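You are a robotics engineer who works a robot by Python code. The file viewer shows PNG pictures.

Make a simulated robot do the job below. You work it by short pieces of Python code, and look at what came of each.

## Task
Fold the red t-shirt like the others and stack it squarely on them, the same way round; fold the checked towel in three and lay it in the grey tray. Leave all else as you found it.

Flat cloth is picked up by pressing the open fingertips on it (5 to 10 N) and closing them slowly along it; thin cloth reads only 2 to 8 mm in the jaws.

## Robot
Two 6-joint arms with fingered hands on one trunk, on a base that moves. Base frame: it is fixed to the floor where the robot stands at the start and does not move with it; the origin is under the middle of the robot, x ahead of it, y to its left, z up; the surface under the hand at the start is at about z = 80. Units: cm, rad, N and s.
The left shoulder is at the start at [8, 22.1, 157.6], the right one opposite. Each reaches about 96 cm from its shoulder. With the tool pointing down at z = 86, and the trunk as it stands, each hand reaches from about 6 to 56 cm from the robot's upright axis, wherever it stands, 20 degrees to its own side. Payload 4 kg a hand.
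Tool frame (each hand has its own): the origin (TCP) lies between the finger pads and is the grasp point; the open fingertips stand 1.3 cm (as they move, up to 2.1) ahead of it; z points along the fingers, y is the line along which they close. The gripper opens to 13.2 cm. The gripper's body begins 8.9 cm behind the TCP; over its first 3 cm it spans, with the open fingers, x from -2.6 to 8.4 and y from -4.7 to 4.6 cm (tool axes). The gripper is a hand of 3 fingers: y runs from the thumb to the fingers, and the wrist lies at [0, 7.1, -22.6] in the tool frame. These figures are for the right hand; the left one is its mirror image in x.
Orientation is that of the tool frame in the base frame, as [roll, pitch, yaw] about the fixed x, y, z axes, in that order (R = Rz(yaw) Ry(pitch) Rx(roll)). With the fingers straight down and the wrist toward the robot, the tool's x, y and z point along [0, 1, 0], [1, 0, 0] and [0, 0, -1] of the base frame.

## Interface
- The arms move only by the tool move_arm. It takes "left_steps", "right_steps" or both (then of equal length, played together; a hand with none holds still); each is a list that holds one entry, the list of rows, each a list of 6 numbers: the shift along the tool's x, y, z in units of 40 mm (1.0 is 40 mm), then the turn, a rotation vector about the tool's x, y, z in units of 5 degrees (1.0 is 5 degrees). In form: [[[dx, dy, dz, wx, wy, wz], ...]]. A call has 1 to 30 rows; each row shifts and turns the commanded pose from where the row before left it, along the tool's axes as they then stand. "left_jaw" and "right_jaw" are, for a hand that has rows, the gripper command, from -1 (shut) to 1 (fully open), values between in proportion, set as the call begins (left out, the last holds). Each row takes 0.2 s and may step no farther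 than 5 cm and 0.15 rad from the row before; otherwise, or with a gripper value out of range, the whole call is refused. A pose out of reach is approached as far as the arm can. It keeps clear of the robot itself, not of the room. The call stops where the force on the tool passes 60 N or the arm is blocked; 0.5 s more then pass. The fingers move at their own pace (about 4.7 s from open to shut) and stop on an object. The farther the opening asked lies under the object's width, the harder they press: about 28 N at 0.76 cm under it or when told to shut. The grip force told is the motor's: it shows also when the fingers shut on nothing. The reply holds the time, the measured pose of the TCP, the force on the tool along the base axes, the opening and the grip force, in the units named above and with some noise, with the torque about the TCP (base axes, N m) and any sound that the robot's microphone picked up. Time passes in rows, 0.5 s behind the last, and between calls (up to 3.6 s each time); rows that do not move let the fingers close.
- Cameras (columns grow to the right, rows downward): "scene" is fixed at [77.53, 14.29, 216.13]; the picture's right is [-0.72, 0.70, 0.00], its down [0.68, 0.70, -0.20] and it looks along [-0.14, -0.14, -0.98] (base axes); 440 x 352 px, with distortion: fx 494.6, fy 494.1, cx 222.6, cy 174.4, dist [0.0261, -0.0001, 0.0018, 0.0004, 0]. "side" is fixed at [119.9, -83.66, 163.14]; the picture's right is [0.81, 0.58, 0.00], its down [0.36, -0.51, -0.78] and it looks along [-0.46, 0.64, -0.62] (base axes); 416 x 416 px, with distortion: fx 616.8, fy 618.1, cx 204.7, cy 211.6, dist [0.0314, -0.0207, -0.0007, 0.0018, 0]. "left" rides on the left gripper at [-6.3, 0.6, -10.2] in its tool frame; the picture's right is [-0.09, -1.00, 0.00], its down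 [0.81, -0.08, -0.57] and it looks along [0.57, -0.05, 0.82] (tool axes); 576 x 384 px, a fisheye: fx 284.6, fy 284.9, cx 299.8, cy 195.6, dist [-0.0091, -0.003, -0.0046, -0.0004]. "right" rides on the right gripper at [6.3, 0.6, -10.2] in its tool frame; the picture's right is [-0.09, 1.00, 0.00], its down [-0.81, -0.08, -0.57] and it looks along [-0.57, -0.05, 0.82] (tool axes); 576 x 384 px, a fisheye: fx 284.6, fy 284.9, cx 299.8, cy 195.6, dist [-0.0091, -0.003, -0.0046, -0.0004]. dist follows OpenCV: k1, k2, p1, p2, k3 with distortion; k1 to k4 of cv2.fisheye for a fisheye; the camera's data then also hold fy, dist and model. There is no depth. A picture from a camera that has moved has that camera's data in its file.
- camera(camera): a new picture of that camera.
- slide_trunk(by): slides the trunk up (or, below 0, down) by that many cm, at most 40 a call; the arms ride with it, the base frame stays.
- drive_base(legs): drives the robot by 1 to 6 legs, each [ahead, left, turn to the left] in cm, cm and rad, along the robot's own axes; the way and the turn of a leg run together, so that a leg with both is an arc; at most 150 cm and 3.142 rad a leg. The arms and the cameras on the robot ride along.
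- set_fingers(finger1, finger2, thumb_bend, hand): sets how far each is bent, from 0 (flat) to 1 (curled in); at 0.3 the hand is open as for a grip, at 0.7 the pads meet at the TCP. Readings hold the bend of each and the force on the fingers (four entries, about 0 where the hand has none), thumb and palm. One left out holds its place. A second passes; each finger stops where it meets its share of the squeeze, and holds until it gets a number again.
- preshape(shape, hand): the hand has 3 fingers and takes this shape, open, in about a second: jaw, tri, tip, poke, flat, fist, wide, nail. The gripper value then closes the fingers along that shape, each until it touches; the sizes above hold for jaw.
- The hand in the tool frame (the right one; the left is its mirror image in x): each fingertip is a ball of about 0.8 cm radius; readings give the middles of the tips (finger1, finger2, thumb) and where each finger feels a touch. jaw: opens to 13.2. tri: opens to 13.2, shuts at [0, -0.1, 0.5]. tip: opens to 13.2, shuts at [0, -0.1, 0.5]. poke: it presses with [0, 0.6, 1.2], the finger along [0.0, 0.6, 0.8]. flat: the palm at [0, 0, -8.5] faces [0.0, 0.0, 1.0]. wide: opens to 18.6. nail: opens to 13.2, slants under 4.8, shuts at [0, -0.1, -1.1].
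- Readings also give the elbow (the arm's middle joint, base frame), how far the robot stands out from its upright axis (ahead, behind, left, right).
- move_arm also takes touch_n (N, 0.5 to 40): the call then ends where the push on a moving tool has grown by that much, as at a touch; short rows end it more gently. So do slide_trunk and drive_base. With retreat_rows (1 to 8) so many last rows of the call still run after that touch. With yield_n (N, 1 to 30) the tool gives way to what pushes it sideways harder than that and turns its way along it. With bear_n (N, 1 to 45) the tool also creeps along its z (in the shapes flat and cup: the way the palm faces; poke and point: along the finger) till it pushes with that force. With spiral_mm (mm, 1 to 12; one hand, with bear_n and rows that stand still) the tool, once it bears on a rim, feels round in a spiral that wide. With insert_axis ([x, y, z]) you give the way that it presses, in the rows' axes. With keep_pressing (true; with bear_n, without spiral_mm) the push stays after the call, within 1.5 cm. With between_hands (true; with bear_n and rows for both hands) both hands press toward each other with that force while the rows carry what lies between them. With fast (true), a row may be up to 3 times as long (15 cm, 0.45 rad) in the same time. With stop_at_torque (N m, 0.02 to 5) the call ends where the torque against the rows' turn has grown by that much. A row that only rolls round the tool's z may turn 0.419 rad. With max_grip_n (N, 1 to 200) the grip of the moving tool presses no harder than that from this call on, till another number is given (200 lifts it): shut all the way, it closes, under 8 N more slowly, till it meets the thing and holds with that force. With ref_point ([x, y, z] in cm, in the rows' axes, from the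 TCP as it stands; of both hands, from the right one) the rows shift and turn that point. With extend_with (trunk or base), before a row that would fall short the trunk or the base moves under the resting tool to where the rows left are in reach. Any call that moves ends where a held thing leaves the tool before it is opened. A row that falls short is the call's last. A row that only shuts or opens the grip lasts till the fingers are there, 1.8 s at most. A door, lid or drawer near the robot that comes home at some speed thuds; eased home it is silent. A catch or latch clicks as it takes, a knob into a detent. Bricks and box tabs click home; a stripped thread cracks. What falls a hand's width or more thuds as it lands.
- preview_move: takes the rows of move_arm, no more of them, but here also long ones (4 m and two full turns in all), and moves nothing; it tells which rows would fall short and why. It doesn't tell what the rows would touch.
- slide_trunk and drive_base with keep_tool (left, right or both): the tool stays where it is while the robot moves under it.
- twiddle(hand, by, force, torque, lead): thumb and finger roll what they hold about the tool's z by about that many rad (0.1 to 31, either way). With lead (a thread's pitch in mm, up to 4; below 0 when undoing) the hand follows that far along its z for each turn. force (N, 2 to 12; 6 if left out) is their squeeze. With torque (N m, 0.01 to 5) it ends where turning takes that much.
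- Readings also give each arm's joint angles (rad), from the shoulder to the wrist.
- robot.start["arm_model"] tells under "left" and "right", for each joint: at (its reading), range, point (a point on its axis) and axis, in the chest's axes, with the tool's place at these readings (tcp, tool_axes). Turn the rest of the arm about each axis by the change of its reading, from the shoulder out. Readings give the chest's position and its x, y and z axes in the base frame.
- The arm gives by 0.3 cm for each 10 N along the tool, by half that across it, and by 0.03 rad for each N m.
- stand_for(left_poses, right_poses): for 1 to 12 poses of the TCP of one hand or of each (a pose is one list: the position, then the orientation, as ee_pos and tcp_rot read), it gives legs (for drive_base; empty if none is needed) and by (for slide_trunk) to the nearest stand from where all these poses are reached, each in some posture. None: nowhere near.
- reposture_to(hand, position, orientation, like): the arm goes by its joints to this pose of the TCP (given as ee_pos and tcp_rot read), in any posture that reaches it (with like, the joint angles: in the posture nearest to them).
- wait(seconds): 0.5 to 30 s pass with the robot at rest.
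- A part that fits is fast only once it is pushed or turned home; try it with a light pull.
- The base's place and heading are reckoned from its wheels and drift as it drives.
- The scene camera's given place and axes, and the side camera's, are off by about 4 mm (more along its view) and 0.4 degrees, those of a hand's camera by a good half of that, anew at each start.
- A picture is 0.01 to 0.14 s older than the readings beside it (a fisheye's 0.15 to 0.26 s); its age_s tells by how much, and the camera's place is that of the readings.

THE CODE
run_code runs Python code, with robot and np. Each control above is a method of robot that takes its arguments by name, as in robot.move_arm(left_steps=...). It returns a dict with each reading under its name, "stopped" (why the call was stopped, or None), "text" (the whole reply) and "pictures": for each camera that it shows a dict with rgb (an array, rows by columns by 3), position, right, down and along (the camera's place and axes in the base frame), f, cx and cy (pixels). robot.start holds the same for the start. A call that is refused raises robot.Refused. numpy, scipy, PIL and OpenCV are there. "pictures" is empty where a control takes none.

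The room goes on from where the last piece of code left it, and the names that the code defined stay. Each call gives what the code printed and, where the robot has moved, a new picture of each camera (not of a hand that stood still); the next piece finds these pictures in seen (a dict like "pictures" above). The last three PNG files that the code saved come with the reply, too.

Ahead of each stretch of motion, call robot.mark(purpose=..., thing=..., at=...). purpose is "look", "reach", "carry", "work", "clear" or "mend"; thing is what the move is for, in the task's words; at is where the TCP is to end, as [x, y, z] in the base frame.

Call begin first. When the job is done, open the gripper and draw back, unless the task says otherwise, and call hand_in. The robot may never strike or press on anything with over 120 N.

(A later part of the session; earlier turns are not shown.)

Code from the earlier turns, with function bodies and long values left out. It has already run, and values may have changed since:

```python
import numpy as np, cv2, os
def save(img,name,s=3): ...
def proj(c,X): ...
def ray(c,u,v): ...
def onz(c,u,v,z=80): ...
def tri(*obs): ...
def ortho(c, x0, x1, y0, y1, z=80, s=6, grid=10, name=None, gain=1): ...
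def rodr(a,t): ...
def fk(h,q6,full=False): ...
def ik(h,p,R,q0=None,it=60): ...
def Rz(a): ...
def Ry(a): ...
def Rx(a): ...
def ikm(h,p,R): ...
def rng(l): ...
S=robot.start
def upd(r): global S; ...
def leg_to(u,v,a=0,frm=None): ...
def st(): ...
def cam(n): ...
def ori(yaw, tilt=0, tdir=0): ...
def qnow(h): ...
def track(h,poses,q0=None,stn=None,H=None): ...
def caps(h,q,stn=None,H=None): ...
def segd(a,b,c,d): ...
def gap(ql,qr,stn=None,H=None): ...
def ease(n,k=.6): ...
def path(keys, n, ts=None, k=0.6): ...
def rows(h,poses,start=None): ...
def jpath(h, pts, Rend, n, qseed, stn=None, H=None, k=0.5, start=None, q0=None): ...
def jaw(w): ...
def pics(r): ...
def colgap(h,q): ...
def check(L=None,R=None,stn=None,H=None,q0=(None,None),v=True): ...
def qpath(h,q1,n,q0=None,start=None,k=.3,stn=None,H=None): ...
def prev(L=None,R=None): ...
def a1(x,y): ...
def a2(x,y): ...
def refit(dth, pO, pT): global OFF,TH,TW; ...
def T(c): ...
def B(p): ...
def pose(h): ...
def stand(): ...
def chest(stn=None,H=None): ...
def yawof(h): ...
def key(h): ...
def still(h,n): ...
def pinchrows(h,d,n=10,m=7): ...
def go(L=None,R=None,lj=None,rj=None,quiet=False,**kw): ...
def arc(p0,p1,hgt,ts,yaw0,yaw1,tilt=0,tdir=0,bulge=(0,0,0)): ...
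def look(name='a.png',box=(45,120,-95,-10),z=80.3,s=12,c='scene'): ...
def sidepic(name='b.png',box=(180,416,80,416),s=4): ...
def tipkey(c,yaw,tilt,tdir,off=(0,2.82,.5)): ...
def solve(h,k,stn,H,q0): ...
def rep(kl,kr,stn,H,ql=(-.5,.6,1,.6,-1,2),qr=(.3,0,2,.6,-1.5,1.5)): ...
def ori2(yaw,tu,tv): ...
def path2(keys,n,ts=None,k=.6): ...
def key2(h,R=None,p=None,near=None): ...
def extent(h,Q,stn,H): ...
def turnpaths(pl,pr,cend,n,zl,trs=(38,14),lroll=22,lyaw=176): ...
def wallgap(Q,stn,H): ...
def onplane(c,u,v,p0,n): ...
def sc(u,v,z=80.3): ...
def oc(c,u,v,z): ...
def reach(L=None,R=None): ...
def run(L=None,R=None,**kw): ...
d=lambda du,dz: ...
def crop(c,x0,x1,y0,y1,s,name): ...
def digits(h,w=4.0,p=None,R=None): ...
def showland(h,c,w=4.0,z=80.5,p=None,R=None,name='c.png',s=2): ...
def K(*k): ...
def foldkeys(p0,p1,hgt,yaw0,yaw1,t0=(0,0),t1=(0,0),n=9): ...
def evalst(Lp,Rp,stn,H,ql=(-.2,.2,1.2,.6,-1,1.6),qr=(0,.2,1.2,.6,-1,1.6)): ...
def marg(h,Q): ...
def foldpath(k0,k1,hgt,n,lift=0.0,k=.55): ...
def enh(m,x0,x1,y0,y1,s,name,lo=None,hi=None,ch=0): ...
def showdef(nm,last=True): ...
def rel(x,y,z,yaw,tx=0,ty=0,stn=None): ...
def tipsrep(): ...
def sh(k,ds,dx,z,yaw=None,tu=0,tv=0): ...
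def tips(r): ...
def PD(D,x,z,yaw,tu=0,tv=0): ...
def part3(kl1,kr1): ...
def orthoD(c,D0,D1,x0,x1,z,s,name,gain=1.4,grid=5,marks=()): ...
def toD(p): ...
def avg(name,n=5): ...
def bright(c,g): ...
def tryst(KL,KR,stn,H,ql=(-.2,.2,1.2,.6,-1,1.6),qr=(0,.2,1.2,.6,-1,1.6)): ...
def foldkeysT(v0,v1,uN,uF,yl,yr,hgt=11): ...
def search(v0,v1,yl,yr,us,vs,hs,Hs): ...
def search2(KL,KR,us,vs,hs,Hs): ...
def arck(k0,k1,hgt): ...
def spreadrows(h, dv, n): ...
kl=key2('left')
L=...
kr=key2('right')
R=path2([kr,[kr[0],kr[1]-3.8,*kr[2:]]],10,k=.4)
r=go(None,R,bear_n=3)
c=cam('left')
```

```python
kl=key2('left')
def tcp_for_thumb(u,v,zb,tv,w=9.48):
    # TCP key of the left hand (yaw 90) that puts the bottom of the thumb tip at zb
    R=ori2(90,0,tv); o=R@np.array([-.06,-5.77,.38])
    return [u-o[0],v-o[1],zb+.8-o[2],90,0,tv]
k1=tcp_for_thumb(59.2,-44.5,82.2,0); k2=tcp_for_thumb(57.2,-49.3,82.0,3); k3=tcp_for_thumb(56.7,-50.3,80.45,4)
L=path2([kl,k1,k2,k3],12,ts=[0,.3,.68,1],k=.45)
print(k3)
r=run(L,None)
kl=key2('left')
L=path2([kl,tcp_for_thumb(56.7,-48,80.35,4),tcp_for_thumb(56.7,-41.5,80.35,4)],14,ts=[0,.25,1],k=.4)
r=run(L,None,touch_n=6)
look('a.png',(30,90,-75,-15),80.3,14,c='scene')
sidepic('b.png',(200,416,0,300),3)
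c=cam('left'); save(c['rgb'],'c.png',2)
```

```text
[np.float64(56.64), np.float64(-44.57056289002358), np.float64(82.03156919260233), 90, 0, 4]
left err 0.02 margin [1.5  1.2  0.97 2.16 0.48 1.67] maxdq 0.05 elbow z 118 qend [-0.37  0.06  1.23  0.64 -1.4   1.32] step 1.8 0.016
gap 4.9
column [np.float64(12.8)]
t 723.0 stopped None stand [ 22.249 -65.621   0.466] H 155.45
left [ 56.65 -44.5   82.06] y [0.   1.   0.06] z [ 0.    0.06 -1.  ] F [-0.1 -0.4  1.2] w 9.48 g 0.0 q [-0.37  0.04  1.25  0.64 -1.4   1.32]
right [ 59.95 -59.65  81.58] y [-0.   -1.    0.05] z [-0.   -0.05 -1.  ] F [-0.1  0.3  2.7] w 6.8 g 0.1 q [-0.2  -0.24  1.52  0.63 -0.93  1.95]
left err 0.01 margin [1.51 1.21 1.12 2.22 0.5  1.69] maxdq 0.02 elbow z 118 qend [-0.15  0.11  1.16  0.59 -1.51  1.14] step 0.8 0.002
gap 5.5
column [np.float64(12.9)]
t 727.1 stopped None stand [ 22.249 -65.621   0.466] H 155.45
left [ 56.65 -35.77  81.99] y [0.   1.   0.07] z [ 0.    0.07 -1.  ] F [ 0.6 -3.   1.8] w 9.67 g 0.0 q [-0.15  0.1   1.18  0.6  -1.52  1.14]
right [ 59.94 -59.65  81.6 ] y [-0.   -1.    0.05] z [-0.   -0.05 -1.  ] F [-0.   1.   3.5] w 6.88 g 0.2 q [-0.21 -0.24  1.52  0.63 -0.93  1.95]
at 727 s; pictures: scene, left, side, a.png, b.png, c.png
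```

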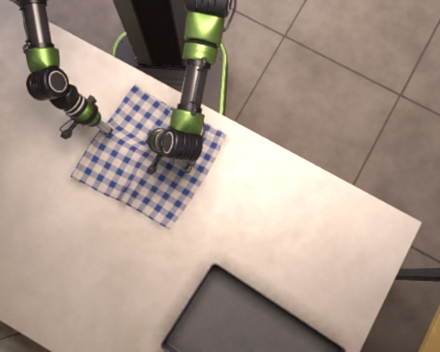

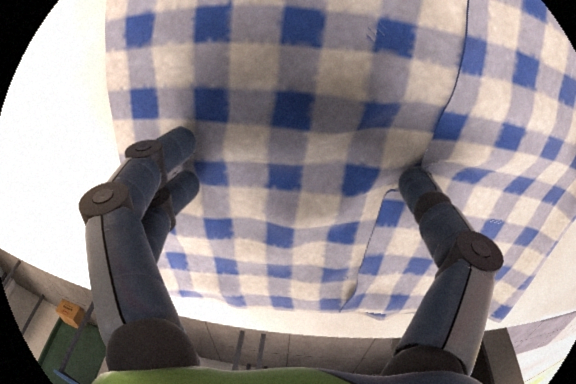

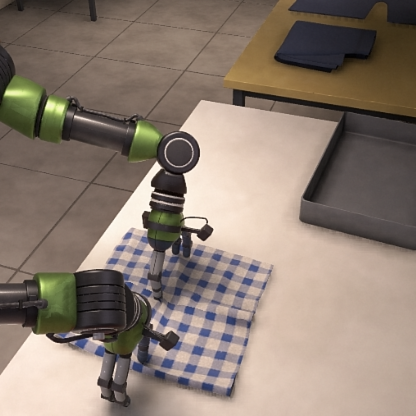

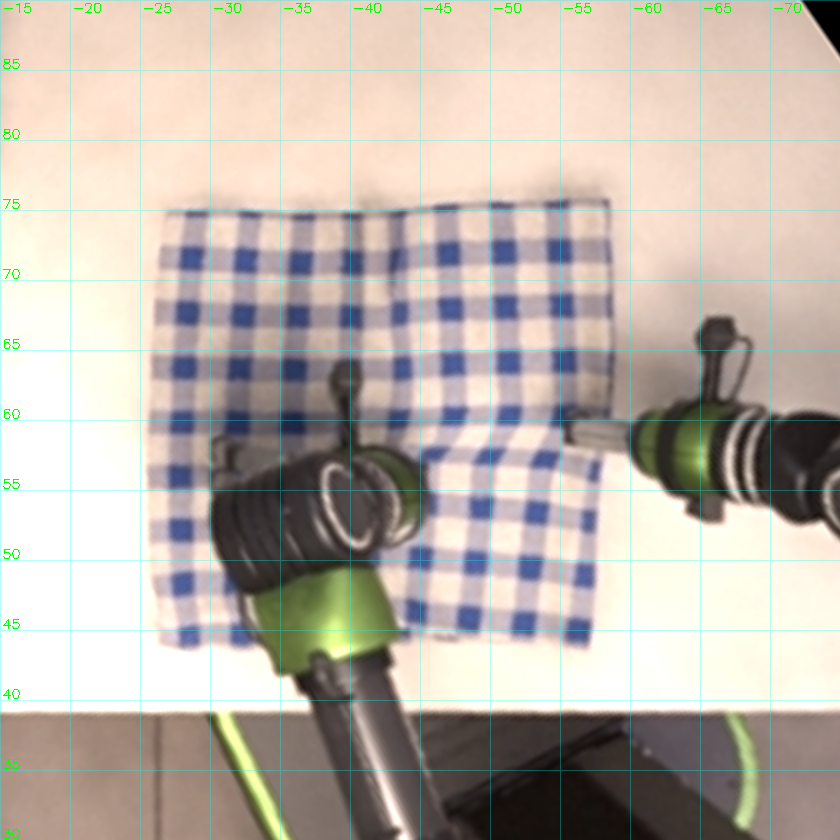

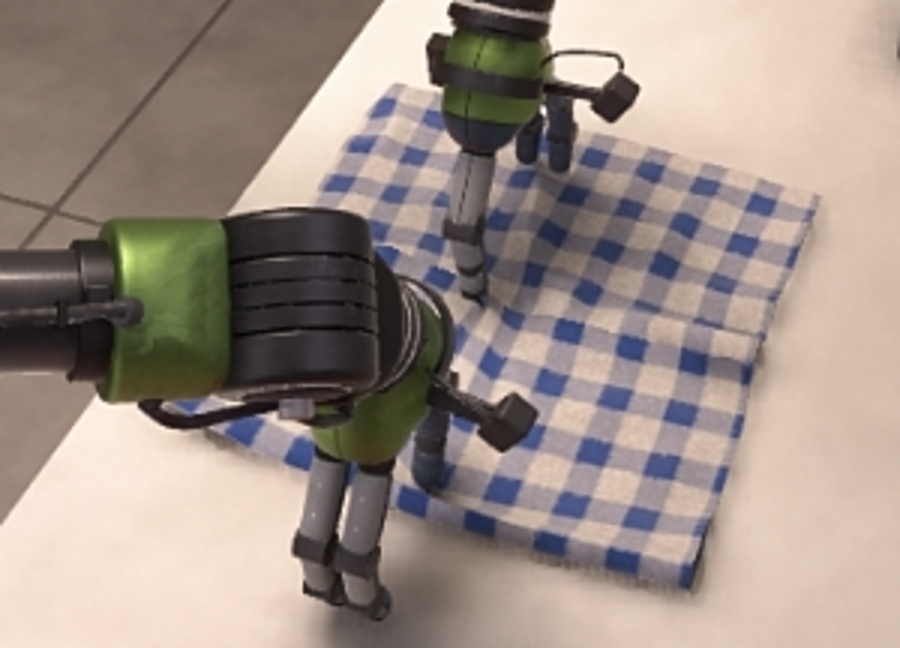

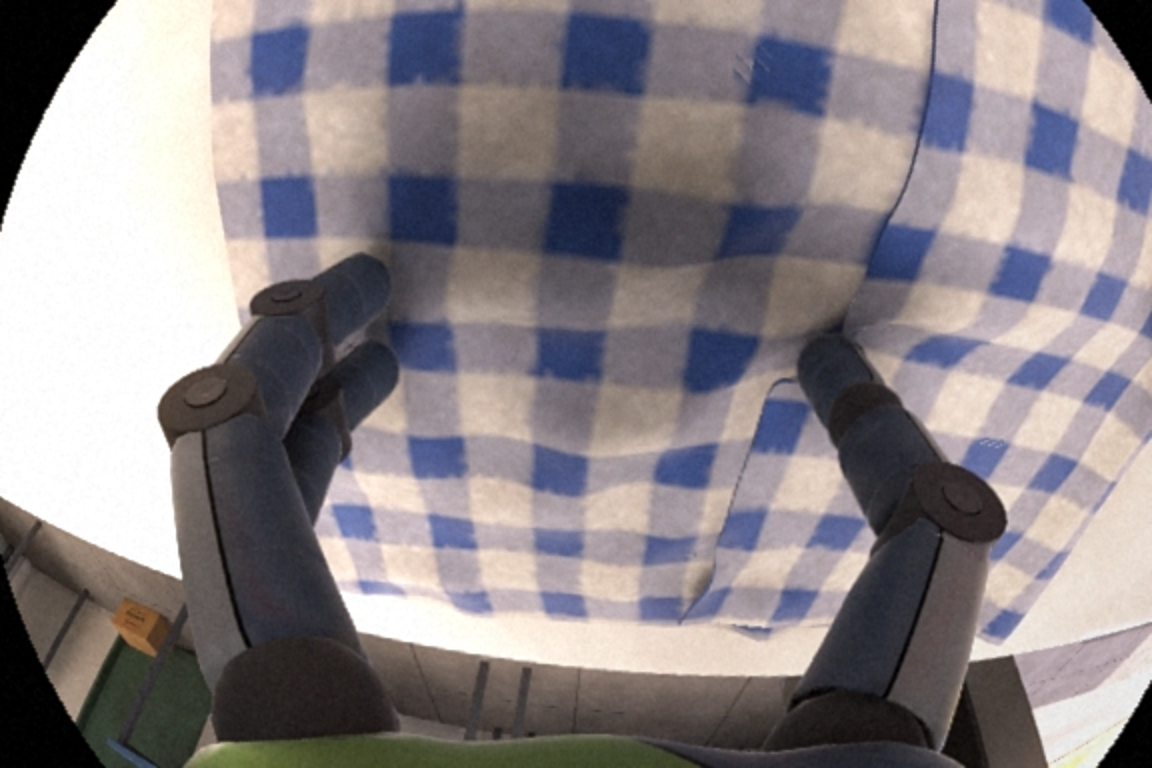

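```python
def seq(keys,n=5):
    out=[]
    for a,b in zip(keys[:-1],keys[1:]):
        out+=[K(*(np.array(a,float)*(1-s)+np.array(b,float)*s)) for s in np.linspace(0,1,n)]
    return out
for yr in (-90,90):
  KL=[[46.8,-25.5,82,90,0,0],[46.8,-42,93,90,0,10],[46.8,-55,84,90,0,20],[47,-58,82,90,0,0],[47,-50,100,90,0,0]]
  KR=[[72.5,-26,82,yr,0,0],[72.5,-42,93,yr,0,10],[72.5,-55,84,yr,0,20],[72,-58,82,yr,0,0],[72,-50,100,yr,0,0]]
  for stn,H in [(stand(),155.45),(stand(),148),((24,-56,.4),153),((24,-50,.35),153),((22,-46,.35),153),((22,-46,.2),153),((20,-42,.1),153),((24,-56,.55),153),((24,-50,.5),153)]:
    eL,eR,g,cg,QL,QR=evalst(seq(KL),seq(KR),stn,H,qnow('left'),qnow('right') if yr<0 else (0,.2,1.2,.6,-1,-1.2))
    print(yr,np.round(stn,2),H,'err',round(eL,2),round(eR,2),'gap',round(g,1),'col',round(cg,1),'q7R',np.round([QR[:,5].min(),QR[:,5].max()],2))
```

```text
-90 [ 22.25 -65.62   0.47] 155.45 err 0.01 13.64 gap 12.2 col 8.1 q7R [0.83 2.07]
-90 [ 22.25 -65.62   0.47] 148 err 0.01 16.07 gap 12.4 col 8.0 q7R [1. 2.]
-90 [ 24.  -56.    0.4] 153 err 0.02 0.01 gap 5.1 col 6.2 q7R [1.39 2.13]
-90 [ 24.   -50.     0.35] 153 err 0.01 0.01 gap 1.7 col 5.7 q7R [1.32 2.02]
-90 [ 22.   -46.     0.35] 153 err 0.01 0.01 gap -0.7 col 7.4 q7R [1.26 1.95]
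-90 [ 22.  -46.    0.2] 153 err 0.02 0.02 gap 1.1 col 4.6 q7R [1.28 1.94]
-90 [ 20.  -42.    0.1] 153 err 0.02 0.02 gap 0.7 col 5.1 q7R [1.22 1.87]
-90 [ 24.   -56.     0.55] 153 err 0.01 0.01 gap 3.2 col 8.5 q7R [1.36 2.12]
-90 [ 24.  -50.    0.5] 153 err 0.01 0.02 gap -0.4 col 8.0 q7R [1.28 2.06]
90 [ 22.25 -65.62   0.47] 155.45 err 0.01 12.13 gap 7.4 col 8.1 q7R [-0.8  -0.37]
90 [ 22.25 -65.62   0.47] 148 err 0.01 9.93 gap 7.4 col 8.0 q7R [-0.88 -0.41]
90 [ 24.  -56.    0.4] 153 err 0.02 5.71 gap 2.2 col 6.2 q7R [-1.14 -0.47]
90 [ 24.   -50.     0.35] 153 err 0.01 4.05 gap -0.5 col 5.7 q7R [-1.25 -0.5 ]
90 [ 22.   -46.     0.35] 153 err 0.01 2.77 gap -2.8 col 7.4 q7R [-1.35 -0.56]
90 [ 22.  -46.    0.2] 153 err 0.02 11.93 gap 7.0 col 4.6 q7R [-1.2  -0.57]
90 [ 20.  -42.    0.1] 153 err 0.02 4.87 gap -2.5 col 5.1 q7R [-1.4  -0.64]
90 [ 24.   -56.     0.55] 153 err 0.01 5.2 gap 1.2 col 8.9 q7R [-1.15 -0.45]
90 [ 24.  -50.    0.5] 153 err 0.01 3.95 gap -1.7 col 8.5 q7R [-1.27 -0.49]
at 727 s; pictures: none, as the robot has not moved
```

```python
KL=[[46.8,-25.5,81.5,90,0,0],[46.8,-42,93,90,0,10],[46.8,-55,84,90,0,20],[47,-58,82,90,0,0],[47,-50,100,90,0,0]]
KR=[[72.8,-26,81.5,-90,0,0],[72.8,-42,93,-90,0,10],[72.8,-55,84,-90,0,20],[72,-58,82,-90,0,0]]
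KR2=[[72,-58,81.5,90,0,0],[72,-50,100,90,0,0]]
for stn in [(24,-58,.45),(25,-58,.45),(26,-58,.45),(24,-56,.45),(26,-56,.45),(26,-56,.55),(25,-54,.45),(27,-60,.5),(28,-58,.55)]:
    eL,eR,g,cg,QL,QR=evalst(seq(KL[:4]),seq(KR),stn,155.45,qnow('left'),qnow('right'))
    e2=evalst(seq(KL[3:]),seq(KR2),stn,155.45,QL[-1],(0,.2,1.2,.6,-1,-1.2))
    print(np.round(stn,2),'err',round(eL,2),round(eR,2),'gap',round(g,1),'col',round(cg,1),'q4R min',np.round(QR[:,2].min(),2),'| pick',np.round(e2[:4],1))
print(S['stands out'])
```

```text
[ 24.   -58.     0.45] err 0.01 1.09 gap 6.6 col 7.5 q4R min 0.3 | pick [ 0.   4.4  5.4 11.2]
[ 25.   -58.     0.45] err 0.01 11.89 gap 12.8 col 7.1 q4R min 0.03 | pick [ 0.   4.6  5.7 11.3]
[ 26.   -58.     0.45] err 0.01 12.33 gap 12.9 col 6.4 q4R min 0.03 | pick [ 0.   4.9  6.1 11.3]
[ 24.   -56.     0.45] err 0.01 0.02 gap 5.3 col 7.6 q4R min 0.27 | pick [ 0.   4.1  4.7 11.4]
[ 26.   -56.     0.45] err 0.01 0.02 gap 5.5 col 6.5 q4R min 0.52 | pick [ 0.   4.6  5.4 11.5]
[ 26.   -56.     0.55] err 0.01 0.02 gap 4.2 col 8.2 q4R min 0.74 | pick [ 0.   4.5  5.  11.4]
[ 25.   -54.     0.45] err 0.01 0.01 gap 4.1 col 7.2 q4R min 0.62 | pick [ 0.   4.   4.2 11.5]
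[ 27.  -60.    0.5] err 0.01 12.8 gap 13.0 col 6.8 q4R min 0.03 | pick [ 0.   5.4  6.9 11.2]
[ 28.   -58.     0.55] err 0.01 0.02 gap 5.9 col 6.9 q4R min 0.7 | pick [ 0.   5.3  6.5 11.5]
[53.0, 29.0, 30.0, 31.0]
at 727 s; pictures: none, as the robot has not moved
```

```python
stn=(26,-56,.5)
for k in [[72,-58,81.5,90,0,0],[72,-55,90,90,0,0],[72,-50,100,90,0,0],[72,-50,100,90,15,0],[72,-50,100,90,0,-15],[72,-50,100,60,15,0],[72,-50,97,45,15,0]]:
    Q,E=track('right',[K(*k)]*4,np.array((0,.2,1.2,.6,-1,-1.2)),stn,155.45)
    print(k,np.round(E[-1],2),np.round(Q[-1],2))
print([ (j['range']) for j in robot.start['arm_model']['right']['joints']] if 'joints' in robot.start['arm_model']['right'] else robot.start['arm_model']['right'].keys())
for stn in [(30,1,0),(28,1,0),(30,-2,.1)]:
  for H in (155.45,150):
    for kk in [(85,82,0),(90,92,5),(96,96,10),(96,96,20)]:
        o=[]
        for h,v,q0 in (('left',21,(0,.2,1.2,.6,-1,0)),('right',-5,(0,.2,1.2,.6,-1,0))):
            Q,E=track(h,[K(kk[0],v,kk[1],0,kk[2],0)]*4,np.array(q0),stn,H); o+=[round(E[-1],2),np.round(Q[-1],2)]
        print(stn,H,kk,*o)
```

```text
[72, -58, 81.5, 90, 0, 0] 0.0 [-0.12 -0.01  1.27 -0.55 -1.7  -0.9 ]
[72, -55, 90, 90, 0, 0] 0.0 [-0.19 -0.03  1.55 -0.56 -1.96 -0.98]
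[72, -50, 100, 90, 0, 0] 4.56 [-0.25 -0.06  1.83 -0.57 -2.01 -1.07]
[72, -50, 100, 90, 15, 0] 2.34 [-0.38 -0.11  1.88 -0.69 -2.01 -0.86]
[72, -50, 100, 90, 0, -15] 7.38 [-0.33 -0.01  1.71 -0.77 -2.01 -1.12]
[72, -50, 100, 60, 15, 0] 5.23 [-0.29 -0.16  1.91 -0.38 -2.01 -0.35]
[72, -50, 97, 45, 15, 0] 4.34 [-0.26 -0.13  1.82 -0.2  -2.01 -0.04]
dict_keys(['at', 'range', 'point', 'axis', 'slides', 'tcp', 'tool_axes'])
(30, 1, 0) 155.45 (85, 82, 0) 1.79 [-0.04  0.79  0.03  0.03 -1.5   0.03] 3.1 [-0.29  0.81  0.03  0.18 -1.48  0.21]
(30, 1, 0) 155.45 (90, 92, 5) 0.01 [-0.04  0.61  0.71  0.02 -1.94  0.04] 0.01 [-0.27  0.76  0.45  0.16 -1.8   0.26]
(30, 1, 0) 155.45 (96, 96, 10) 0.0 [-0.04  0.75  0.59  0.02 -1.87  0.04] 0.3 [-0.26  0.95  0.21  0.13 -1.66  0.23]
(30, 1, 0) 155.45 (96, 96, 20) 0.01 [-0.04  0.55  0.95  0.01 -1.86  0.04] 0.01 [-0.27  0.64  0.8   0.1  -1.78  0.28]
(30, 1, 0) 150 (85, 82, 0) 0.0 [-0.04  0.57  0.62  0.03 -1.89  0.04] 0.15 [-0.29  0.79  0.21  0.18 -1.67  0.24]
(30, 1, 0) 150 (90, 92, 5) 2.8 [-0.04  0.7   0.65  0.03 -2.01  0.04] 0.95 [-0.27  0.69  0.72  0.17 -2.01  0.3 ]
(30, 1, 0) 150 (96, 96, 10) 1.49 [-0.04  0.76  0.7   0.02 -2.01  0.04] 0.0 [-0.26  0.78  0.7   0.14 -1.99  0.28]
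(30, 1, 0) 150 (96, 96, 20) 0.42 [-0.04  0.53  1.14  0.02 -2.01  0.04] 0.0 [-0.27  0.61  1.02  0.1  -1.96  0.3 ]
(28, 1, 0) 155.45 (85, 82, 0) 3.04 [-0.04  0.75  0.15  0.03 -1.56  0.03] 3.82 [-0.28  0.6   0.48  0.18 -1.65  0.24]
(28, 1, 0) 155.45 (90, 92, 5) 0.02 [-0.04  0.74  0.47  0.02 -1.83  0.04] 0.91 [-0.26  0.94  0.09  0.15 -1.61  0.22]
(28, 1, 0) 155.45 (96, 96, 10) 0.3 [-0.04  0.94  0.21  0.02 -1.67  0.03] 1.78 [-0.25  1.04  0.03  0.12 -1.56  0.22]
(28, 1, 0) 155.45 (96, 96, 20) 0.01 [-0.04  0.63  0.81  0.01 -1.8   0.04] 0.01 [-0.27  0.74  0.61  0.09 -1.69  0.26]
(28, 1, 0) 150 (85, 82, 0) 0.02 [-0.04  0.78  0.21  0.03 -1.7   0.03] 1.48 [-0.28  0.88  0.05  0.18 -1.59  0.22]
(28, 1, 0) 150 (90, 92, 5) 1.4 [-0.04  0.72  0.66  0.02 -2.01  0.04] 0.0 [-0.26  0.74  0.65  0.16 -1.98  0.28]
(28, 1, 0) 150 (96, 96, 10) 0.01 [-0.04  0.78  0.7   0.02 -2.01  0.04] 0.01 [-0.25  0.93  0.41  0.13 -1.85  0.25]
(28, 1, 0) 150 (96, 96, 20) 0.02 [-0.04  0.6   1.03  0.01 -1.98  0.04] 0.0 [-0.27  0.68  0.88  0.1  -1.91  0.28]
(30, -2, 0.1) 155.45 (85, 82, 0) 3.07 [-0.1   0.81  0.03  0.   -1.5  -0.  ] 2.28 [-0.24  0.8   0.03  0.21 -1.47  0.24]
(30, -2, 0.1) 155.45 (90, 92, 5) 0.01 [-0.1   0.76  0.43  0.   -1.81 -0.  ] 0.02 [-0.22  0.65  0.65  0.19 -1.88  0.32]
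(30, -2, 0.1) 155.45 (96, 96, 10) 0.43 [-0.1   0.95  0.21  0.   -1.67 -0.  ] 0.01 [-0.2   0.79  0.52  0.15 -1.81  0.3 ]
(30, -2, 0.1) 155.45 (96, 96, 20) 0.01 [-0.1   0.64  0.79  0.   -1.79 -0.  ] 0.01 [-0.22  0.58  0.91  0.11 -1.82  0.33]
(30, -2, 0.1) 150 (85, 82, 0) 0.14 [-0.1   0.79  0.21  0.   -1.69 -0.  ] 0.01 [-0.24  0.62  0.52  0.22 -1.82  0.31]
(30, -2, 0.1) 150 (90, 92, 5) 1.26 [-0.1   0.72  0.66  0.   -2.01 -0.  ] 1.81 [-0.22  0.64  0.78  0.2  -2.01  0.36]
(30, -2, 0.1) 150 (96, 96, 10) 0.02 [-0.1   0.79  0.68  0.   -2.   -0.  ] 0.7 [-0.2   0.74  0.76  0.16 -2.01  0.33]
(30, -2, 0.1) 150 (96, 96, 20) 0.02 [-0.1   0.61  1.01  0.   -1.97 -0.  ] 0.02 [-0.22  0.56  1.1   0.12 -1.99  0.35]
at 727 s; pictures: none, as the robot has not moved
```

```python
stn=(26,-56,.5)
def pre(k,stn,frm=None):
    # the key that, at the present stand, equals k at stand stn
    frm=frm or stand(); da=frm[2]-stn[2]
    d=rodr([0,0,1],da)@np.array([k[0]-stn[0],k[1]-stn[1],0]); t=rodr([0,0,1],da)@np.array([k[4],k[5],0])
    return [frm[0]+d[0],frm[1]+d[1],k[2],k[3]+np.degrees(da),t[0],t[1]]
kl=key2('left');kr=key2('right')
hl=pre([47.2,-26.5,89,90,0,0],stn); hr=pre([72.3,-27.5,89,-90,0,0],stn); print(hl,hr)
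robot.mark(purpose='reach',thing='checked towel',at=B([47.2,-26.5,89]))
L=path2([kl,[kl[0],kl[1]-1.3,82.1,90,0,4],[kl[0],kl[1]-1.7,84.2,90,0,3],[52,-37,88.0,89,0,1],hl],22,ts=[0,.17,.36,.62,1],k=.4)
R=path2([kr,[kr[0],kr[1],81.62,*kr[3:]],[kr[0],kr[1],84.0,-90,0,-3],[65,-54,88,-91,0,-1],hr],22,ts=[0,.17,.36,.62,1],k=.4)
check(L,R)
r=run(L[:9],R[:9],quiet=True) if False else None
```

```text
[np.float64(44.42692751843647), np.float64(-36.84907146836892), 89, np.float64(88.07679035736949), np.float64(0.0), np.float64(0.0)] [np.float64(69.47922873327322), np.float64(-38.69086511617223), 89, np.float64(-91.92320964263051), np.float64(0.0), np.float64(0.0)]
left err 0.02 margin [1.69 0.91 0.84 2.23 0.19 1.78] maxdq 0.07 elbow z 118 qend [ 0.   -0.24  1.72  0.62 -1.82  1.12] step 1.6 0.01
right err 0.01 margin [1.45 0.9  0.94 2.23 0.94 0.74] maxdq 0.06 elbow z 118 qend [-0.41  0.28  1.13  0.52 -0.9   2.26] step 2.3 0.011
gap 10.3
column [np.float64(7.7), np.float64(8.3)]
at 727 s; pictures: none, as the robot has not moved
```

```python
r=run(L,R)
r=upd(robot.drive_base(legs=[leg_to(26,-56,.5)])); st()
look('a.png',(30,90,-75,-15),80.3,14,c='scene')
cl=cam('left');cr=cam('right')
ortho(cl,38,60,-44,-18,z=80.3,s=30,grid=2,name='b.png',gain=1.0)
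ortho(cr,50,80,-50,-18,z=80.3,s=28,grid=2,name='c.png',gain=1.0)
```

```text
left err 0.02 margin [1.69 0.91 0.84 2.23 0.19 1.78] maxdq 0.07 elbow z 118 qend [ 0.   -0.24  1.72  0.62 -1.82  1.12] step 1.6 0.01
right err 0.01 margin [1.45 0.9  0.94 2.23 0.94 0.74] maxdq 0.06 elbow z 118 qend [-0.41  0.28  1.13  0.52 -0.9   2.26] step 2.3 0.011
gap 10.3
column [np.float64(7.7), np.float64(8.3)]
t 732.0 stopped None stand [ 22.249 -65.621   0.466] H 155.45
left [ 44.39 -36.74  89.02] y [0.03 1.   0.  ] z [-0.  0. -1.] F [-0.2 -0.6  0.7] w 9.78 g 0.1 q [ 0.   -0.25  1.74  0.62 -1.82  1.13]
right [ 69.51 -38.6   88.81] y [-0.04 -1.    0.01] z [ 0.   -0.01 -1.  ] F [ 0.1 -0.4  0.4] w 6.86 g 0.0 q [-0.42  0.27  1.15  0.51 -0.9   2.28]
t 734.0 stopped None stand [ 25.584 -56.458   0.501] H 155.46
left [ 46.68 -26.57  89.09] y [-0.01  1.    0.  ] z [-0.  0. -1.] F [-0.3 -1.2  1.2] w 9.79 g 0.1 q [ 0.   -0.25  1.74  0.62 -1.82  1.13]
right [ 71.81 -27.58  88.89] y [-0.   -1.    0.01] z [ 0.   -0.01 -1.  ] F [ 0.4 -0.1 -0.1] w 6.86 g 0.0 q [-0.42  0.27  1.15  0.51 -0.9   2.28]
at 734 s; pictures: scene, right, left, side, a.png, b.png, c.png
```

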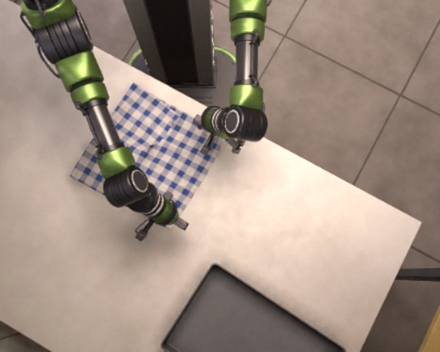

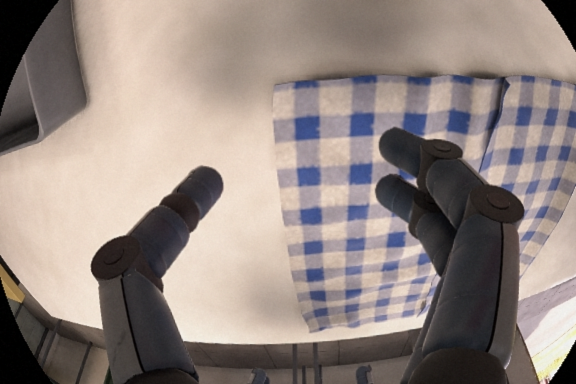

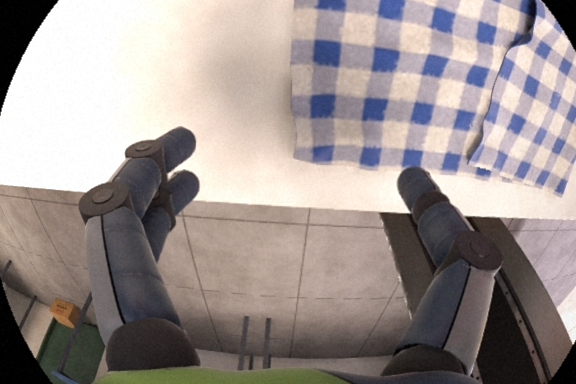

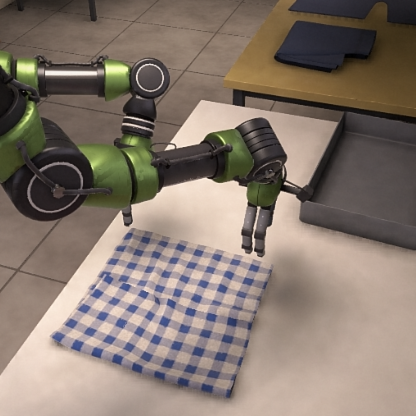

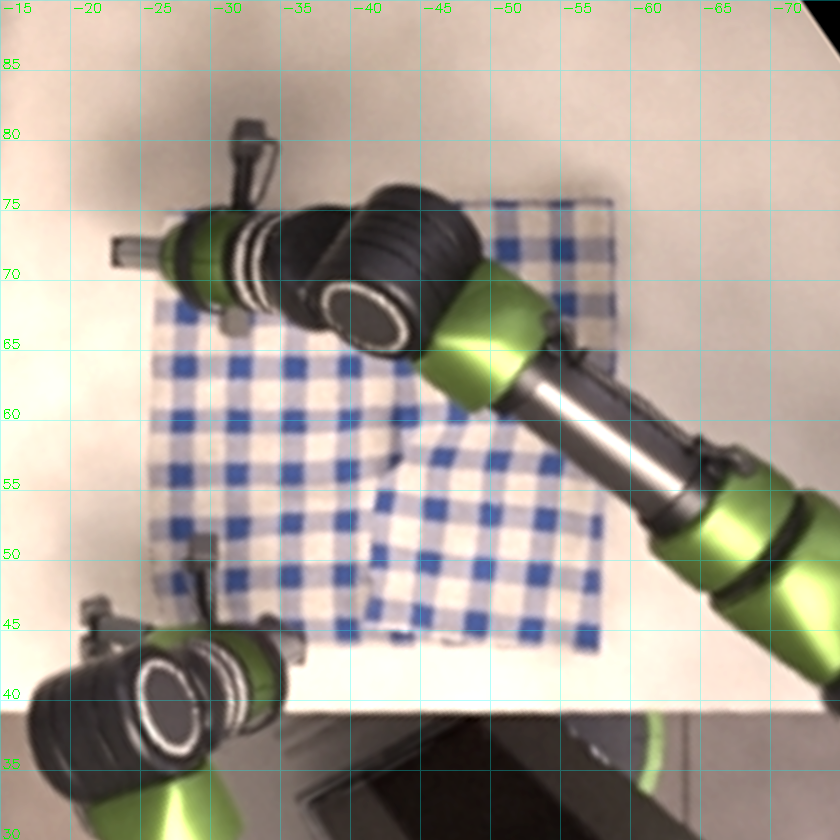

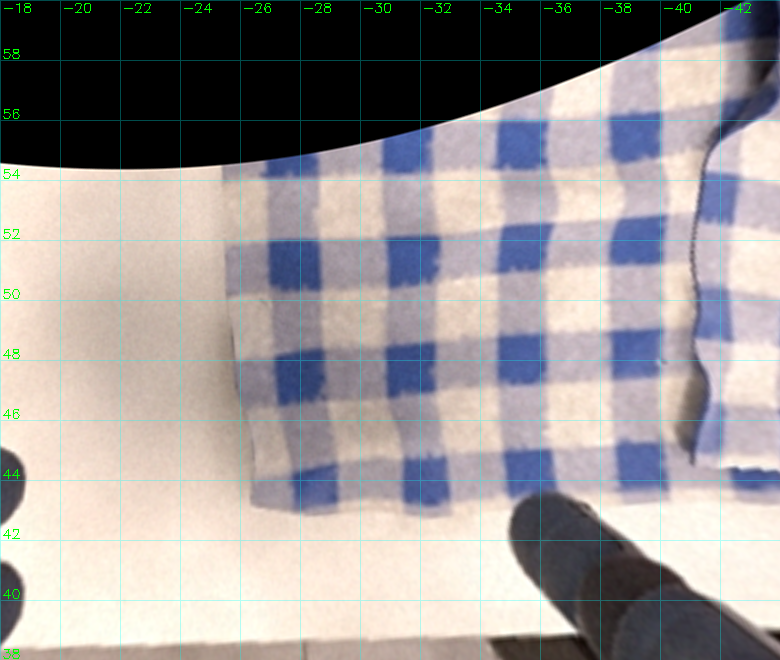

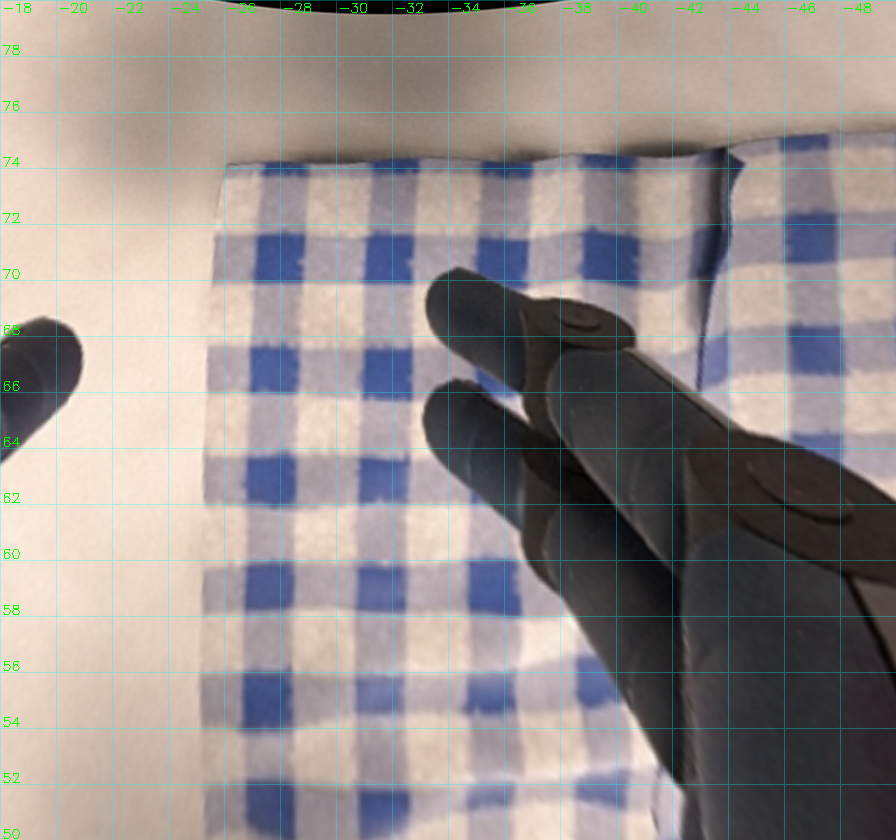

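```python
kl=key2('left');kr=key2('right')
robot.mark(purpose='reach',thing='checked towel',at=B([45.7,-25.65,81.5]))
L=path2([kl,[45.95,-25.85,85.3,90,0,0],[45.7,-25.65,81.95,90,0,0]],12)
R=path2([kr,[71.8,-25.9,85.3,-90,0,0],[71.8,-25.45,81.95,-90,0,0]],12)
r=run(L,R,lj=jaw(4.3),rj=jaw(4.3))
print(tips(r))
showland('left',cam('left'),w=4.3,z=80.3,name='b.png',s=1.5)
showland('right',cam('right'),w=4.3,z=80.3,name='c.png',s=1.5)
```

```text
left err 0.01 margin [1.82 0.91 0.85 2.25 0.19 1.88] maxdq 0.03 elbow z 118 qend [ 0.05 -0.19  1.47  0.58 -1.68  0.96] step 0.8 0.002
right err 0.01 margin [1.43 1.44 0.56 2.14 1.12 0.74] maxdq 0.06 elbow z 121 qend [-0.44  0.48  0.6   0.72 -0.61  2.01] step 0.8 0.001
gap 12.2
column [np.float64(7.6), np.float64(14.8)]
t 736.9 stopped None stand [ 25.59  -56.47    0.501] H 155.45
left [ 45.77 -25.57  81.85] y [0. 1. 0.] z [-0.  0. -1.] F [-0.3 -0.5  1.1] w 4.17 g 0.1 q [ 0.04 -0.2   1.48  0.58 -1.67  0.96]
right [ 71.93 -25.3   81.82] y [-0. -1.  0.] z [-0. -0. -1.] F [ 0.2 -0.1  0.7] w 4.26 g 0.0 q [-0.44  0.46  0.64  0.7  -0.62  2.04]
{'left': ([[-1.17, 2.93, 0.48], [1.2, 2.91, 0.52], [0.02, -2.96, 0.4]], 0.1), 'right': ([[1.17, 2.88, 0.51], [-1.12, 3.02, 0.48], [-0.07, -2.99, 0.32]], 0.0)}
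None
at 737 s; pictures: scene, right, left, side, b.png, c.png
```

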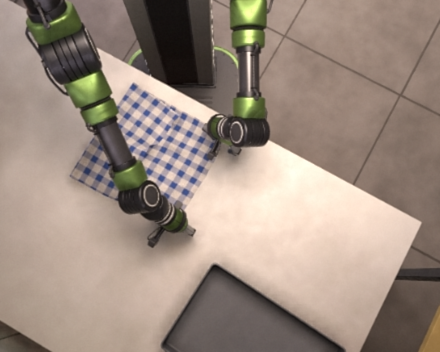

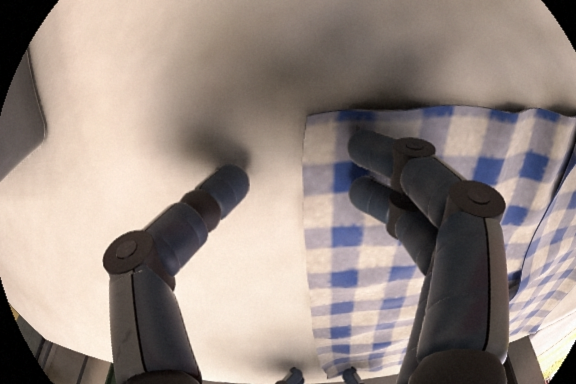

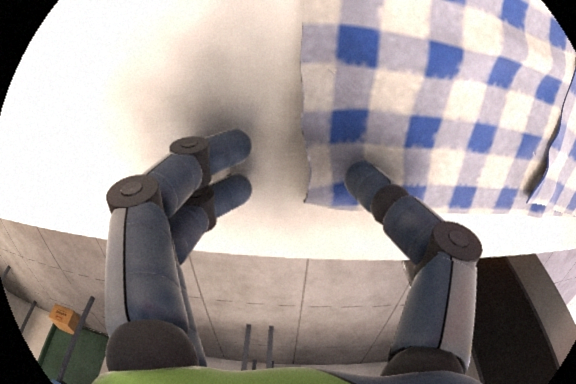

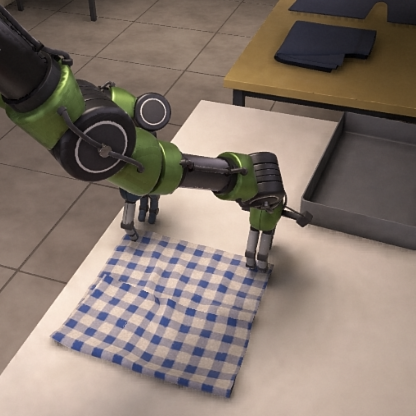

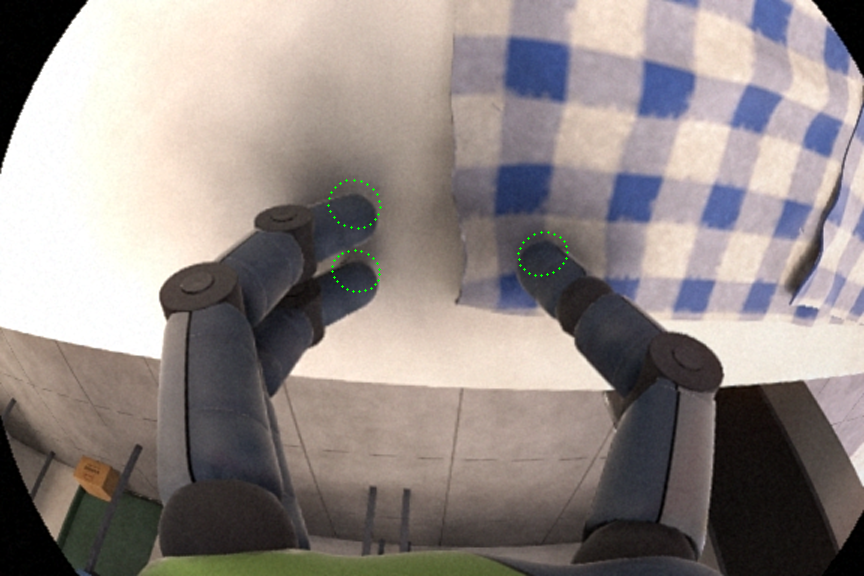

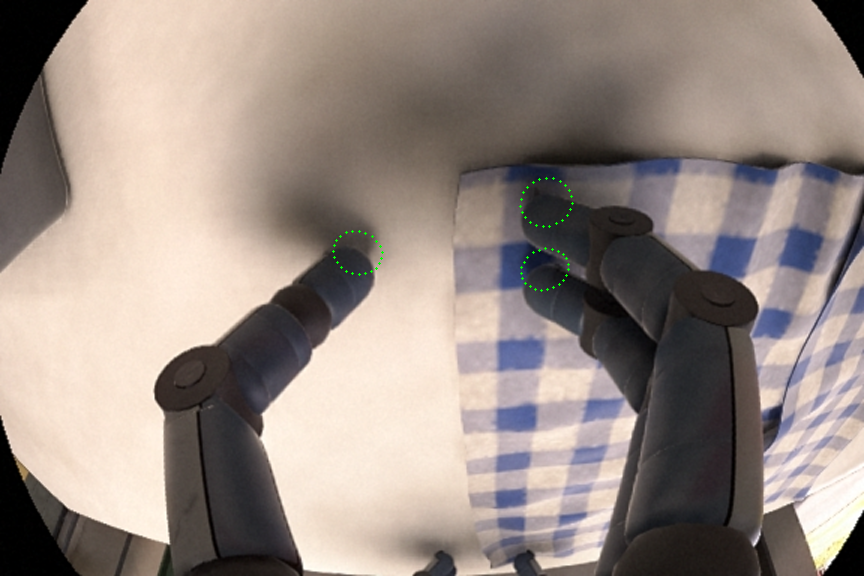

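```python
r=go(still('left',5),still('right',5),bear_n=6)
r=go(pinchrows('left',-1.9,10,7),pinchrows('right',+1.9,10,7),lj=-1,rj=-1,bear_n=6)
print(tips(r))
```

```text
t 738.2 stopped None stand [ 25.59  -56.47    0.501] H 155.47
left [ 45.73 -25.55  81.51] y [ 0.  1. -0.] z [-0.01 -0.   -1.  ] F [-1.1 -1.5  5.2] w 4.19 g 0.1 q [ 0.05 -0.2   1.46  0.58 -1.67  0.95]
right [ 71.94 -25.24  81.5 ] y [-0.   -1.    0.01] z [-0.   -0.01 -1.  ] F [-0.2 -0.8  5.4] w 4.32 g 0.1 q [-0.44  0.48  0.59  0.72 -0.6   2.01]
t 740.9 stopped None stand [ 25.59  -56.47    0.501] H 155.45
left [ 45.83 -27.41  81.48] y [ 0.  1. -0.] z [-0. -0. -1.] F [ 1.  -1.3  5.1] w 0.0 g 27.8 q [-0.01 -0.22  1.48  0.6  -1.63  1.  ]
right [ 71.96 -27.1   81.53] y [ 0. -1. -0.] z [-0.  0. -1.] F [-0.2 -0.9  8. ] w 0.0 g 28.4 q [-0.42  0.4   0.72  0.7  -0.65  2.03]
{'left': ([[-1.2, 0.07, 0.38], [1.28, 0.2, 0.51], [-0.02, -0.65, 0.23]], 27.8), 'right': ([[1.3, 0.48, 0.5], [-1.22, 0.32, 0.45], [-0.02, -0.37, 0.49]], 28.4)}
None
at 741 s; pictures: scene, right, left, side
```

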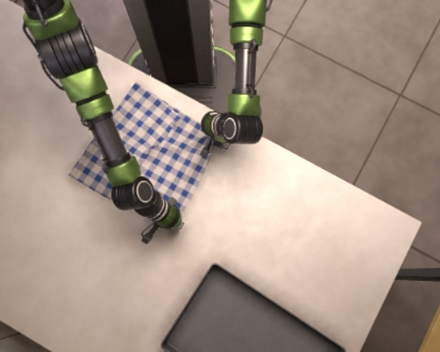

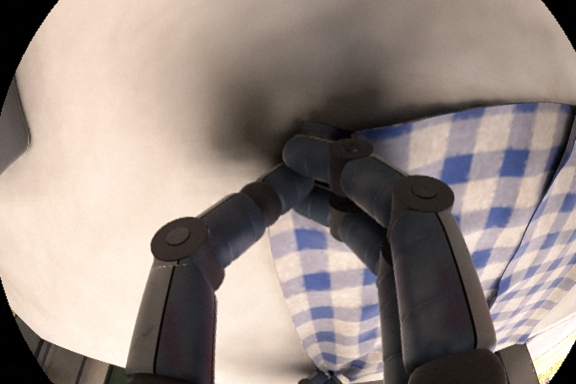

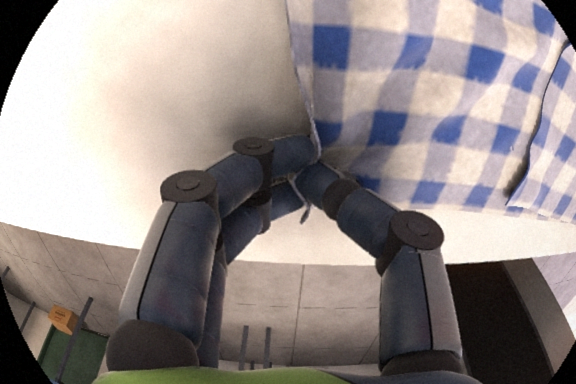

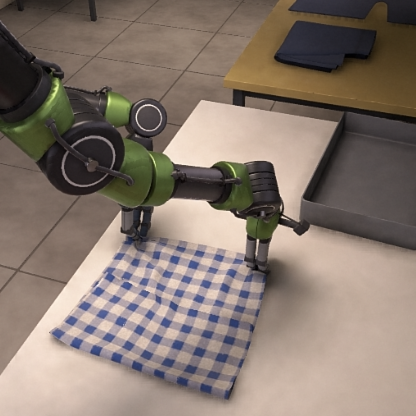

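```python
kl=key2('left');kr=key2('right')
robot.mark(purpose='work',thing='checked towel',at=B([46.3,-53.5,84.5]))
L=path2([kl,[45.85,-29.0,86.3,90,0,2],[45.95,-34,91.0,90,0,8],[46.1,-41,93.0,90,0,15]],13)
R=path2([kr,[72.0,-28.9,86.3,-90,0,2],[72.25,-34.2,91.0,-90,0,8],[72.5,-41.6,93.0,-90,0,15]],13)
r=run(L,R)
print(tips(r))
look('a.png',(30,90,-75,-15),80.3,14,c='scene')
sidepic('b.png',(170,416,0,320),3)
```

```text
left err 0.02 margin [1.1  0.78 0.6  2.26 0.32 1.17] maxdq 0.1 elbow z 118 qend [-0.77 -0.34  1.96  0.42 -1.5   1.83] step 2.1 0.034
right err 0.01 margin [1.45 1.06 0.72 1.97 0.89 0.85] maxdq 0.11 elbow z 118 qend [-0.04 -0.09  1.63  0.9  -1.11  1.88] step 2.1 0.034
gap 13.1
column [np.float64(6.9), np.float64(11.8)]
t 744.5 stopped None stand [ 25.59  -56.47    0.501] H 155.45
left [ 46.01 -41.1   92.86] y [0.   0.97 0.26] z [-0.    0.26 -0.97] F [ 0.7 -0.1  1.4] w 0.0 g 28.1 q [-0.78 -0.35  1.96  0.42 -1.49  1.84]
right [ 72.48 -41.75  92.77] y [-0.   -0.97 -0.26] z [-0.    0.26 -0.97] F [-0.2  0.3  0.8] w 0.12 g 19.8 q [-0.04 -0.11  1.64  0.9  -1.11  1.87]
{'left': ([[-1.2, 0.07, 0.38], [1.17, 0.07, 0.44], [0.03, -0.42, 0.21]], 28.1), 'right': ([[1.2, 0.2, 0.24], [-1.27, 0.17, 0.25], [0.02, 0.12, -0.24]], 19.8)}
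None
at 745 s; pictures: scene, right, left, side, a.png, b.png
```

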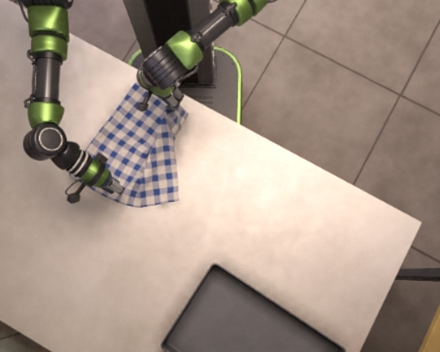

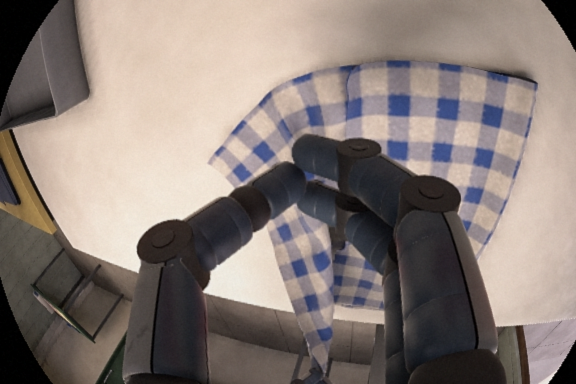

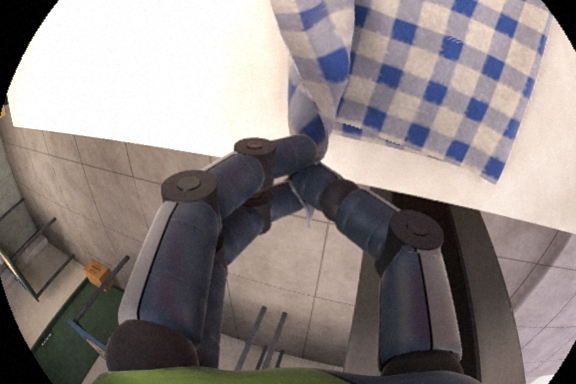

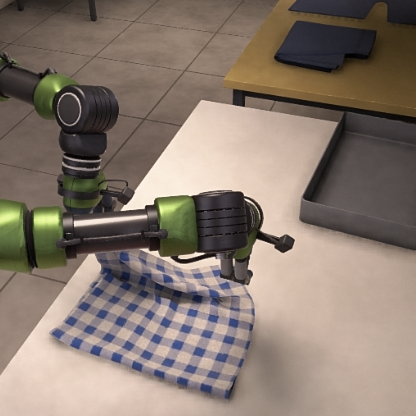

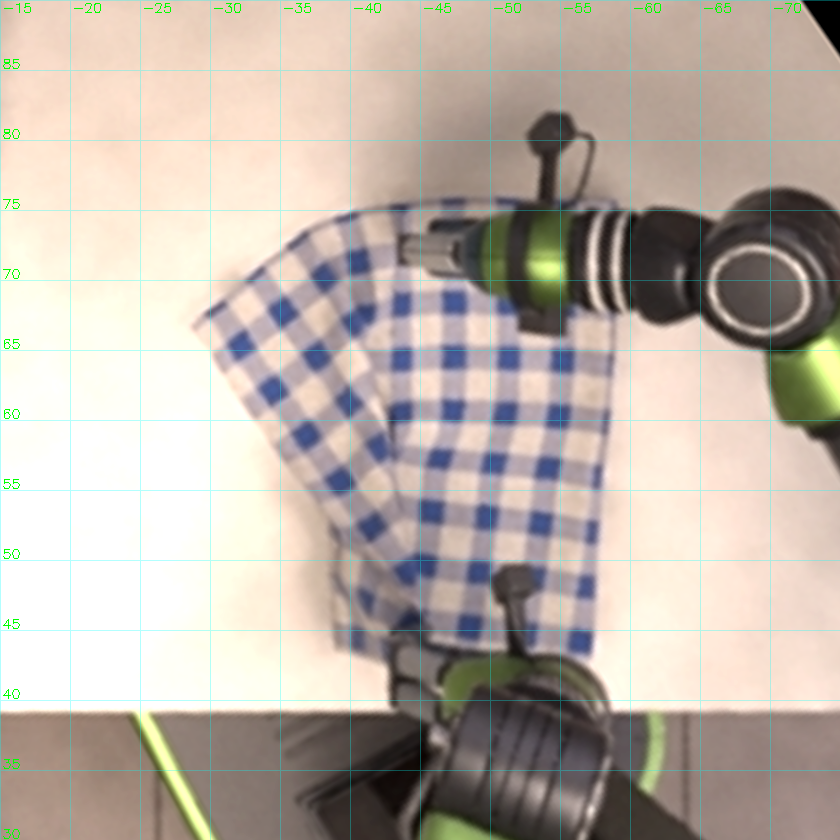

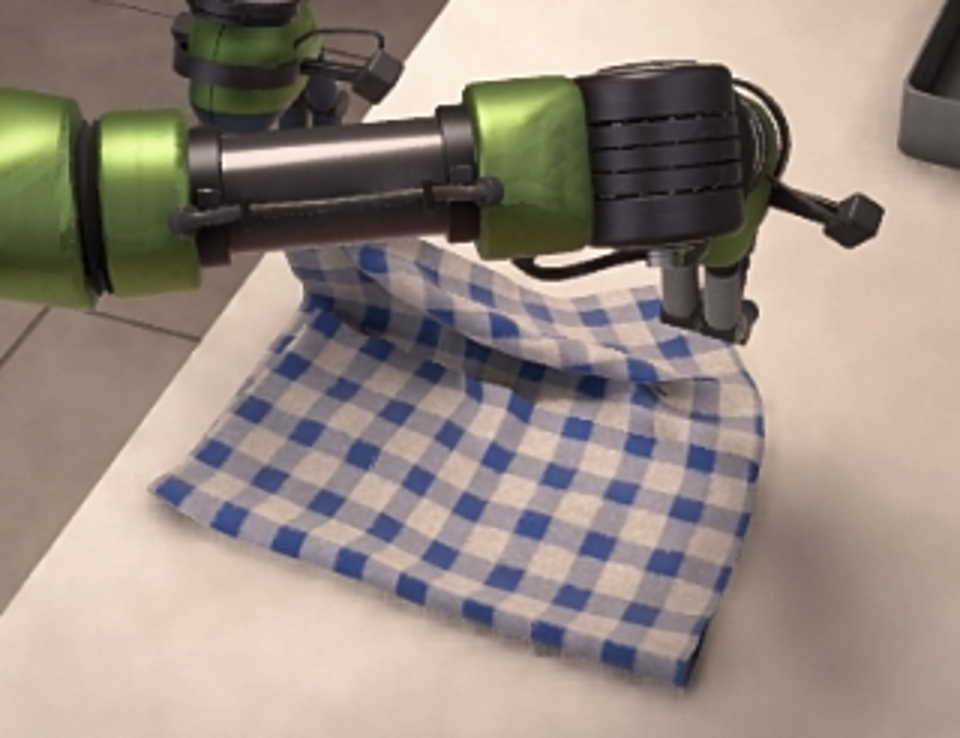

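```python
cr=cam('right');cs=avg('scene',3);cd=avg('side',3)
crop(cr,180,380,40,300,3.5,'a.png'); crop(cs,110,210,130,230,8,'b.png')
ortho(cr,50,80,-50,-20,z=80.3,s=28,grid=2,name='c.png',gain=1.1)
print(showdef('tri'))
```

```text
(2, "def tri(*obs):\n    A=np.zeros((3,3));b=np.zeros(3)\n    for c,u,v in obs:\n        r=ray(c,u,v);M=np.eye(3)-np.outer(r,r);A+=M;b+=M@c['position']\n    X=np.linalg.solve(A,b)\n    res=[np.linalg.norm(np.cross(ray(c,u,v),X-c['position'])) for c,u,v in obs]\n    return X.round(2),np.round(res,2)\n")
at 745 s; pictures: a.png, b.png, c.png
```

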